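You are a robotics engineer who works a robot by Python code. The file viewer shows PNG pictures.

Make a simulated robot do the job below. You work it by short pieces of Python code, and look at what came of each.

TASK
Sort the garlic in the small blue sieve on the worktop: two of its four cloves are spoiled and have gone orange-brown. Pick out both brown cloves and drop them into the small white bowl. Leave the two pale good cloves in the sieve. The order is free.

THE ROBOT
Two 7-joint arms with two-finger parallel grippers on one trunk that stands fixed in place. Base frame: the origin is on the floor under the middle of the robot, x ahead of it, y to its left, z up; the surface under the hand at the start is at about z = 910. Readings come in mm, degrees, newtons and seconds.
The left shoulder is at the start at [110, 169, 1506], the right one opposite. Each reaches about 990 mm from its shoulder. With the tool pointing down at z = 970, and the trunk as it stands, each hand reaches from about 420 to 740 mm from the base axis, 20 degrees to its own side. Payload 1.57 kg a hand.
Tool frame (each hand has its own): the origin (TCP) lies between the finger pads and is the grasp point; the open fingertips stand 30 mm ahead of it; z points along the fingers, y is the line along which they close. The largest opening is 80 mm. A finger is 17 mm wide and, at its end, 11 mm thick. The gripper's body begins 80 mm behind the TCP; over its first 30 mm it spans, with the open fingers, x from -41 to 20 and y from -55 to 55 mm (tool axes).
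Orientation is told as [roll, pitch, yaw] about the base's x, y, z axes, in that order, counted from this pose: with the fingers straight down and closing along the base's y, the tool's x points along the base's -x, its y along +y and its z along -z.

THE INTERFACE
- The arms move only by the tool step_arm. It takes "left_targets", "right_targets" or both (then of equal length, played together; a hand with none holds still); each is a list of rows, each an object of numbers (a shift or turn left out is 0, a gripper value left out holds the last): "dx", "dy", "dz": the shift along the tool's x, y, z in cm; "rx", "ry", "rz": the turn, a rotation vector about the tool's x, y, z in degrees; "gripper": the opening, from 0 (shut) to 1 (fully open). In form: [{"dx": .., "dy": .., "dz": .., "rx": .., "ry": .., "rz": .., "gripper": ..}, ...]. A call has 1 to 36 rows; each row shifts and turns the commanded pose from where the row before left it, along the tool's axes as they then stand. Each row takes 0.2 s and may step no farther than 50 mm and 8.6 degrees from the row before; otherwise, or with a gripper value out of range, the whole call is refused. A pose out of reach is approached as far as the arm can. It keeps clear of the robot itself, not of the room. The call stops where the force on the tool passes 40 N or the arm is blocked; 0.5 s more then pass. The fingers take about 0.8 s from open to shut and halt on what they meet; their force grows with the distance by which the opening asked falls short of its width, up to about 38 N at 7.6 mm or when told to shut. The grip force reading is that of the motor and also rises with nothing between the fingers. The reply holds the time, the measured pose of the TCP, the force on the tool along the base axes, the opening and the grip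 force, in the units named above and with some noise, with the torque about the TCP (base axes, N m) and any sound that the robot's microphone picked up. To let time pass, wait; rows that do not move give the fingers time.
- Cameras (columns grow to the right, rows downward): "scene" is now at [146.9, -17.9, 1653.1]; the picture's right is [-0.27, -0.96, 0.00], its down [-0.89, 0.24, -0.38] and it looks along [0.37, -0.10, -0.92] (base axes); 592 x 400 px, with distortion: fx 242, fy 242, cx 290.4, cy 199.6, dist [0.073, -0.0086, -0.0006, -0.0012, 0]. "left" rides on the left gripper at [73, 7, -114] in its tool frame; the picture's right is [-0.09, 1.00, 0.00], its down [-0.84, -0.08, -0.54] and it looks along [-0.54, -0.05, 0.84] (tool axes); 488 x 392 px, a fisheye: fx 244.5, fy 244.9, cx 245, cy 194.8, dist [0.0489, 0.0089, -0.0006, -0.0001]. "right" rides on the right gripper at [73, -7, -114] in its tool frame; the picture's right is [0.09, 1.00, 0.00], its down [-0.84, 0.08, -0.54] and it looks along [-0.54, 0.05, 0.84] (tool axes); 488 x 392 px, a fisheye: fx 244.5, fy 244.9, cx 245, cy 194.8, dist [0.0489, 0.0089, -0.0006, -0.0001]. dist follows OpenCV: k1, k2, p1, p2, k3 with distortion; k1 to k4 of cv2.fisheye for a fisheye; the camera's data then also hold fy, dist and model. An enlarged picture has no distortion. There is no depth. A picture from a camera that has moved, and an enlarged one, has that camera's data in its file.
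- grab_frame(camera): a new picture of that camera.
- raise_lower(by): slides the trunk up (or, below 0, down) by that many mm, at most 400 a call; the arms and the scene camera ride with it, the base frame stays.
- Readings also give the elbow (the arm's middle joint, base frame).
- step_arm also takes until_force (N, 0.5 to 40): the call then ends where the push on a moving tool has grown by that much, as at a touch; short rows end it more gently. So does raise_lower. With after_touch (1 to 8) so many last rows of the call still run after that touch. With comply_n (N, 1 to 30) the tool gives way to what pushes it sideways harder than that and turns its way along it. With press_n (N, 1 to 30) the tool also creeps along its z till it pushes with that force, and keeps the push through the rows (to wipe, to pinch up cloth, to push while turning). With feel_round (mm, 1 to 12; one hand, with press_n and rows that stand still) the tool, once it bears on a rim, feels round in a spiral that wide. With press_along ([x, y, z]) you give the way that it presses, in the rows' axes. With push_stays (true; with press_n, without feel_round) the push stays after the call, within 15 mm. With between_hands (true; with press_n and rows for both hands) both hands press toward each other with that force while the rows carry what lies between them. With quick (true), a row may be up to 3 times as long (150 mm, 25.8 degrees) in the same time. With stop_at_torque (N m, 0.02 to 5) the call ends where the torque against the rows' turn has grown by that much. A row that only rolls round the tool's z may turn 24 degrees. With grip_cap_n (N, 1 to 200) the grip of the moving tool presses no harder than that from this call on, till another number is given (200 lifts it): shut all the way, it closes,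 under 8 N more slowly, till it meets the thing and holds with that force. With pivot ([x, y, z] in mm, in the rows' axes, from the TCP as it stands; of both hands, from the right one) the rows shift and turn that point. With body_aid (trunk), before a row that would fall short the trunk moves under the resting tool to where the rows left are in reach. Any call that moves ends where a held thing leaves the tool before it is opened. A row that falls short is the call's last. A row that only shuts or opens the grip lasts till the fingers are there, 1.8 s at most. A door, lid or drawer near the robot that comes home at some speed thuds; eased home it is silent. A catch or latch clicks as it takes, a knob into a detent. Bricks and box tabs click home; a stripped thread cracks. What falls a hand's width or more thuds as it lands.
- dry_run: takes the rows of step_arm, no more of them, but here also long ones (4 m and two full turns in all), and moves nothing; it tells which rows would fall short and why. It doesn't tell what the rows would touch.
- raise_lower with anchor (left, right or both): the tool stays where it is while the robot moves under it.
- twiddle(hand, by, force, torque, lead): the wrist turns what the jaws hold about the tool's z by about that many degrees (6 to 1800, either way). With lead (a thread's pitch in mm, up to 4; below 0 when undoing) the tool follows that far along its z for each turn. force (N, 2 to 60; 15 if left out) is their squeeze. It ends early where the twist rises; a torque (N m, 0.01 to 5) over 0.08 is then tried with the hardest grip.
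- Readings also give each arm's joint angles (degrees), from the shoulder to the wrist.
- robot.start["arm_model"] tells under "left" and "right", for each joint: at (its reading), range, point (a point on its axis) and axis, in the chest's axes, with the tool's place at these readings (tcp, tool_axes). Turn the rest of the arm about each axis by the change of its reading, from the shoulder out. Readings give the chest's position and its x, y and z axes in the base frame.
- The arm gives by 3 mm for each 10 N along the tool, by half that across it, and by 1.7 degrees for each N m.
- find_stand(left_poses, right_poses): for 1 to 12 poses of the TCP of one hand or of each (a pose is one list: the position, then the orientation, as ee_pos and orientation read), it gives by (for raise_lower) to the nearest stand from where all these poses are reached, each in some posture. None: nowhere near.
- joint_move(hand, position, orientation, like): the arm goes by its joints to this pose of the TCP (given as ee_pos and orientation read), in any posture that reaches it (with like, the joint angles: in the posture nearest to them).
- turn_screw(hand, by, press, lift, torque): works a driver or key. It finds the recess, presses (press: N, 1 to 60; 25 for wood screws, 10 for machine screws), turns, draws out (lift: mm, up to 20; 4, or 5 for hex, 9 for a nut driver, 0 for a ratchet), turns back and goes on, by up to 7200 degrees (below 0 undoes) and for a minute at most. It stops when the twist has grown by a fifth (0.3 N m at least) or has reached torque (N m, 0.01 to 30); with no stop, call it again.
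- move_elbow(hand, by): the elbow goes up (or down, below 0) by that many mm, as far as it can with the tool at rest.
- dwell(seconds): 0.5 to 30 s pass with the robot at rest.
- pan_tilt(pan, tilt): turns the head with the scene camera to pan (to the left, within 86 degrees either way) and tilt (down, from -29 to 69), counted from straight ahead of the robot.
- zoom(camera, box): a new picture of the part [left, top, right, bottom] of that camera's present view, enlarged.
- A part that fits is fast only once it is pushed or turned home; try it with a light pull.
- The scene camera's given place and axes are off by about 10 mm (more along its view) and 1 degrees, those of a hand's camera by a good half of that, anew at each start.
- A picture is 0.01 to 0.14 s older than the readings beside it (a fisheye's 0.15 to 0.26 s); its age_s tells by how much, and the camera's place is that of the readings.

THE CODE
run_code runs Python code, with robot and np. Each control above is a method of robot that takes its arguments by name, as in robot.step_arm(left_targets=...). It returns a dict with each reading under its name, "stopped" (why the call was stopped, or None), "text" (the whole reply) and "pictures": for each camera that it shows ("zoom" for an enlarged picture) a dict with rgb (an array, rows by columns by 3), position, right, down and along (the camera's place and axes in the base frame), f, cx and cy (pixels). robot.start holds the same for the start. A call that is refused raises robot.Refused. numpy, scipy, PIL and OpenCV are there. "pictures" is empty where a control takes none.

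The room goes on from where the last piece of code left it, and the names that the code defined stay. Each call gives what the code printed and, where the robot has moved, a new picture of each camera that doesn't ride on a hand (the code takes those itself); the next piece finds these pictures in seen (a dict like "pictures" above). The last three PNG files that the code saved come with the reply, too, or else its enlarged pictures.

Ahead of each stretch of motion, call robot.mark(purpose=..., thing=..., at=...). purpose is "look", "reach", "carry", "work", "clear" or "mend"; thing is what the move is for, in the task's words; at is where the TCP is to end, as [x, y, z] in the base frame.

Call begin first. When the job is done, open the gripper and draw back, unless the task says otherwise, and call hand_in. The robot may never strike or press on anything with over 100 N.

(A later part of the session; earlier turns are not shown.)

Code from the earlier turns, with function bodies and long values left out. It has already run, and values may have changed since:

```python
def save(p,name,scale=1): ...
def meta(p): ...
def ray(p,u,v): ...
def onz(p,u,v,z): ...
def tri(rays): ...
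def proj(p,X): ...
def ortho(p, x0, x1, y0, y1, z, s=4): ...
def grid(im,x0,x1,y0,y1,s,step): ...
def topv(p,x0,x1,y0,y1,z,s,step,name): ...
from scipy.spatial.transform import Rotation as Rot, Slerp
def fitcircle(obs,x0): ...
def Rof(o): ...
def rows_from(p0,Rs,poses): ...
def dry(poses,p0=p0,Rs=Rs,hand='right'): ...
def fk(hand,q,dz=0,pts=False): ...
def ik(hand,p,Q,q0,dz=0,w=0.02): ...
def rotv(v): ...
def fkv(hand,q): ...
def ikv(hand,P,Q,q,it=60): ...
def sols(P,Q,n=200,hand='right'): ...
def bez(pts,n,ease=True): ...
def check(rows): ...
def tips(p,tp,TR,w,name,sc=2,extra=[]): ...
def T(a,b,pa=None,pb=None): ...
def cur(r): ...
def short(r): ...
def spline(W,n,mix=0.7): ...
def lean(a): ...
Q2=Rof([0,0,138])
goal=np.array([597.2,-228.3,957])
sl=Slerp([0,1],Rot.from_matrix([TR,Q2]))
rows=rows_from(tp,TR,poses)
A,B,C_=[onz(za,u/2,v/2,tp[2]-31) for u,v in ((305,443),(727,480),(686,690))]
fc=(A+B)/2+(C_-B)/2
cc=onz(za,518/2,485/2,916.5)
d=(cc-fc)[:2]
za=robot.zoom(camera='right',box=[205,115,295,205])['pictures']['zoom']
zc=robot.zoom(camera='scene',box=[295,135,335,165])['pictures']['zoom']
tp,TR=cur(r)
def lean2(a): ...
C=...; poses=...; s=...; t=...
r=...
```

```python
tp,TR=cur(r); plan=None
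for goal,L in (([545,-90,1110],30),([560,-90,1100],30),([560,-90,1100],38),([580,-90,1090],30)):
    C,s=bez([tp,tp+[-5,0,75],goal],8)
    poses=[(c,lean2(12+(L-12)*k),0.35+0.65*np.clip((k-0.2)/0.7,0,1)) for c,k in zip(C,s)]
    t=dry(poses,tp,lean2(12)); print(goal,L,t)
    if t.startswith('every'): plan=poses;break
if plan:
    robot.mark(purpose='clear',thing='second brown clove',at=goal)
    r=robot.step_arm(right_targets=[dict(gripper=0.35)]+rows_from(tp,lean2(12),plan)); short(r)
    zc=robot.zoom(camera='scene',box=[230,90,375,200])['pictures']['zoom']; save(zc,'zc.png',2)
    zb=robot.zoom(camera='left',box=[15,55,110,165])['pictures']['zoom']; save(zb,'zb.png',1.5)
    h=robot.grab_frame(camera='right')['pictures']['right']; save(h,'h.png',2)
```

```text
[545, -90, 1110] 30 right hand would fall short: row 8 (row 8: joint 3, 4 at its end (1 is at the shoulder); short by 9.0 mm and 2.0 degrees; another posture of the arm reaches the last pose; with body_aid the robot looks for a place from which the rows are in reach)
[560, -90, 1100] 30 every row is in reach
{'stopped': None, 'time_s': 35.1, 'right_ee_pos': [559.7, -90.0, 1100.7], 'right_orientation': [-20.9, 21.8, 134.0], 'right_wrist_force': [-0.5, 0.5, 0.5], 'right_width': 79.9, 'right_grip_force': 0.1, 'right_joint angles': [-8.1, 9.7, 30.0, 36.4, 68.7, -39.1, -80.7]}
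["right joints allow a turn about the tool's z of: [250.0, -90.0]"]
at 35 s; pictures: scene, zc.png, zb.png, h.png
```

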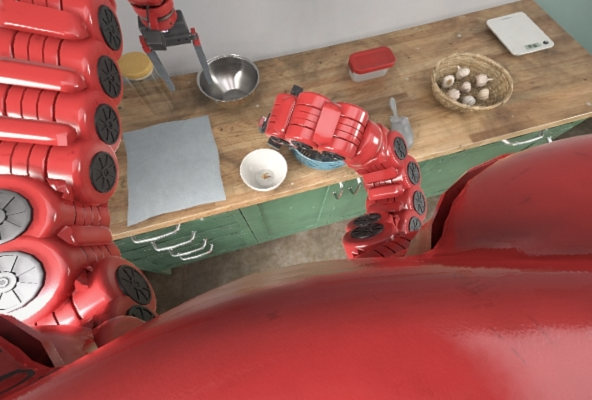

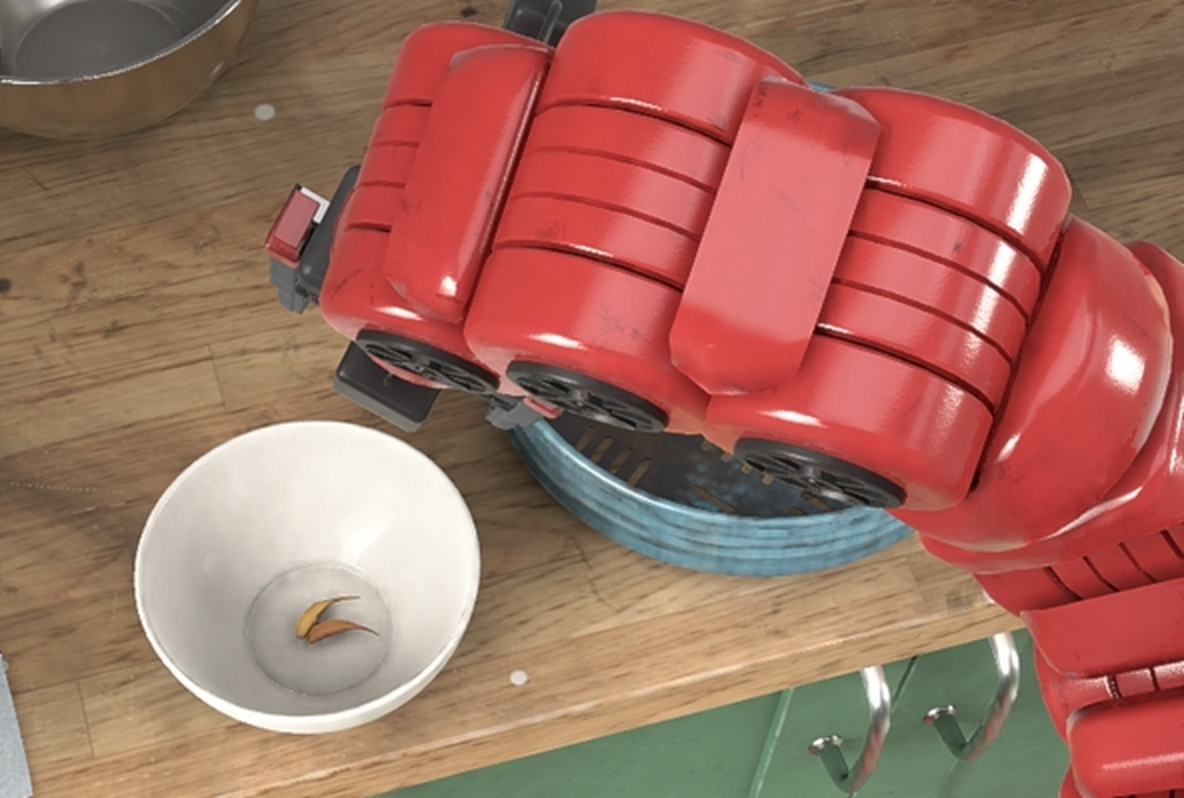

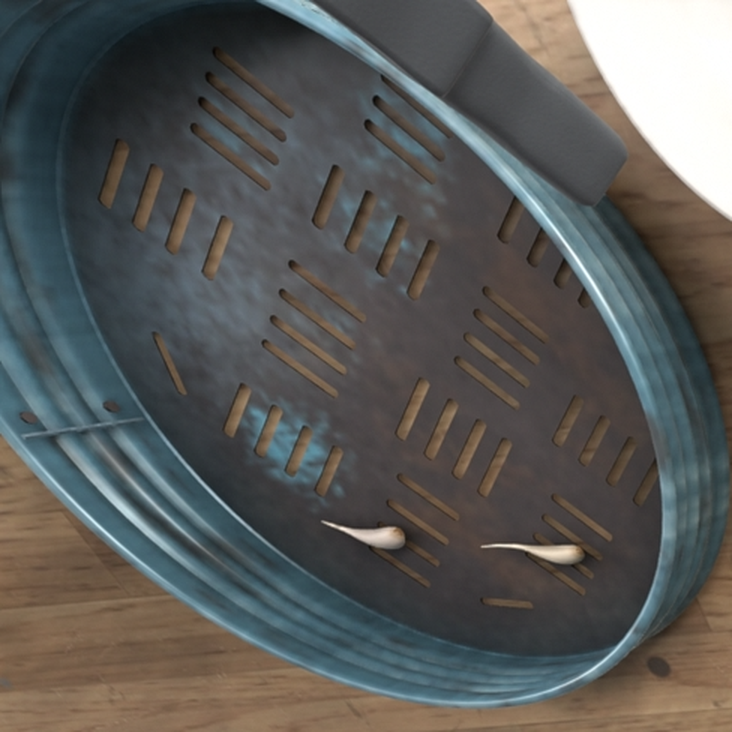

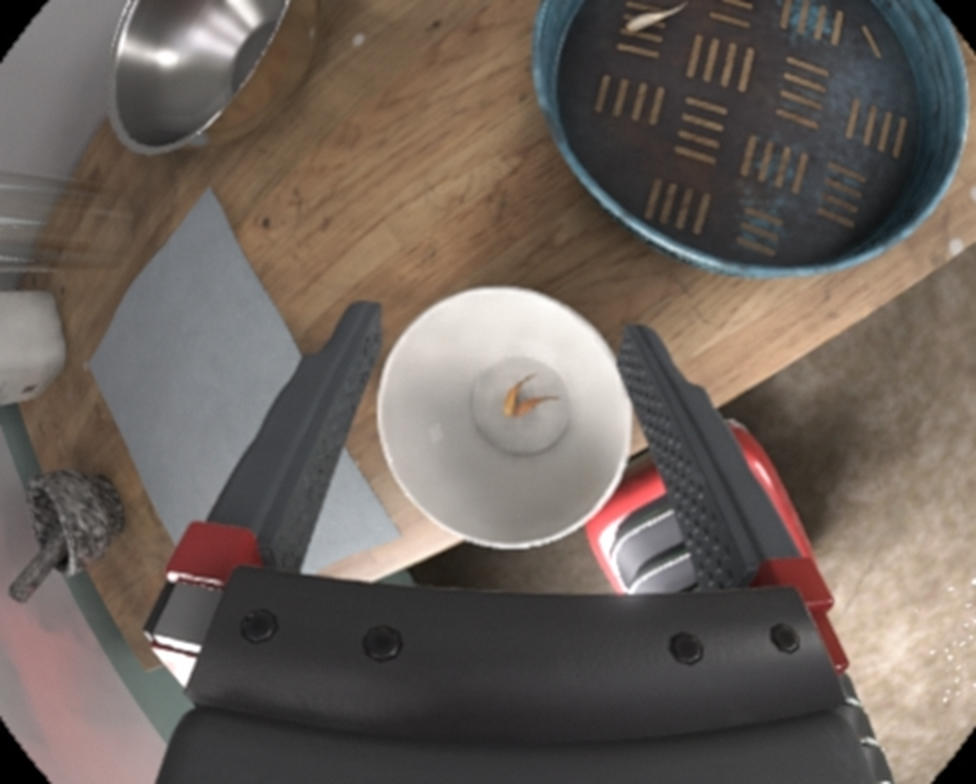

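Request:
hand_in()

```text
Handed in.
```

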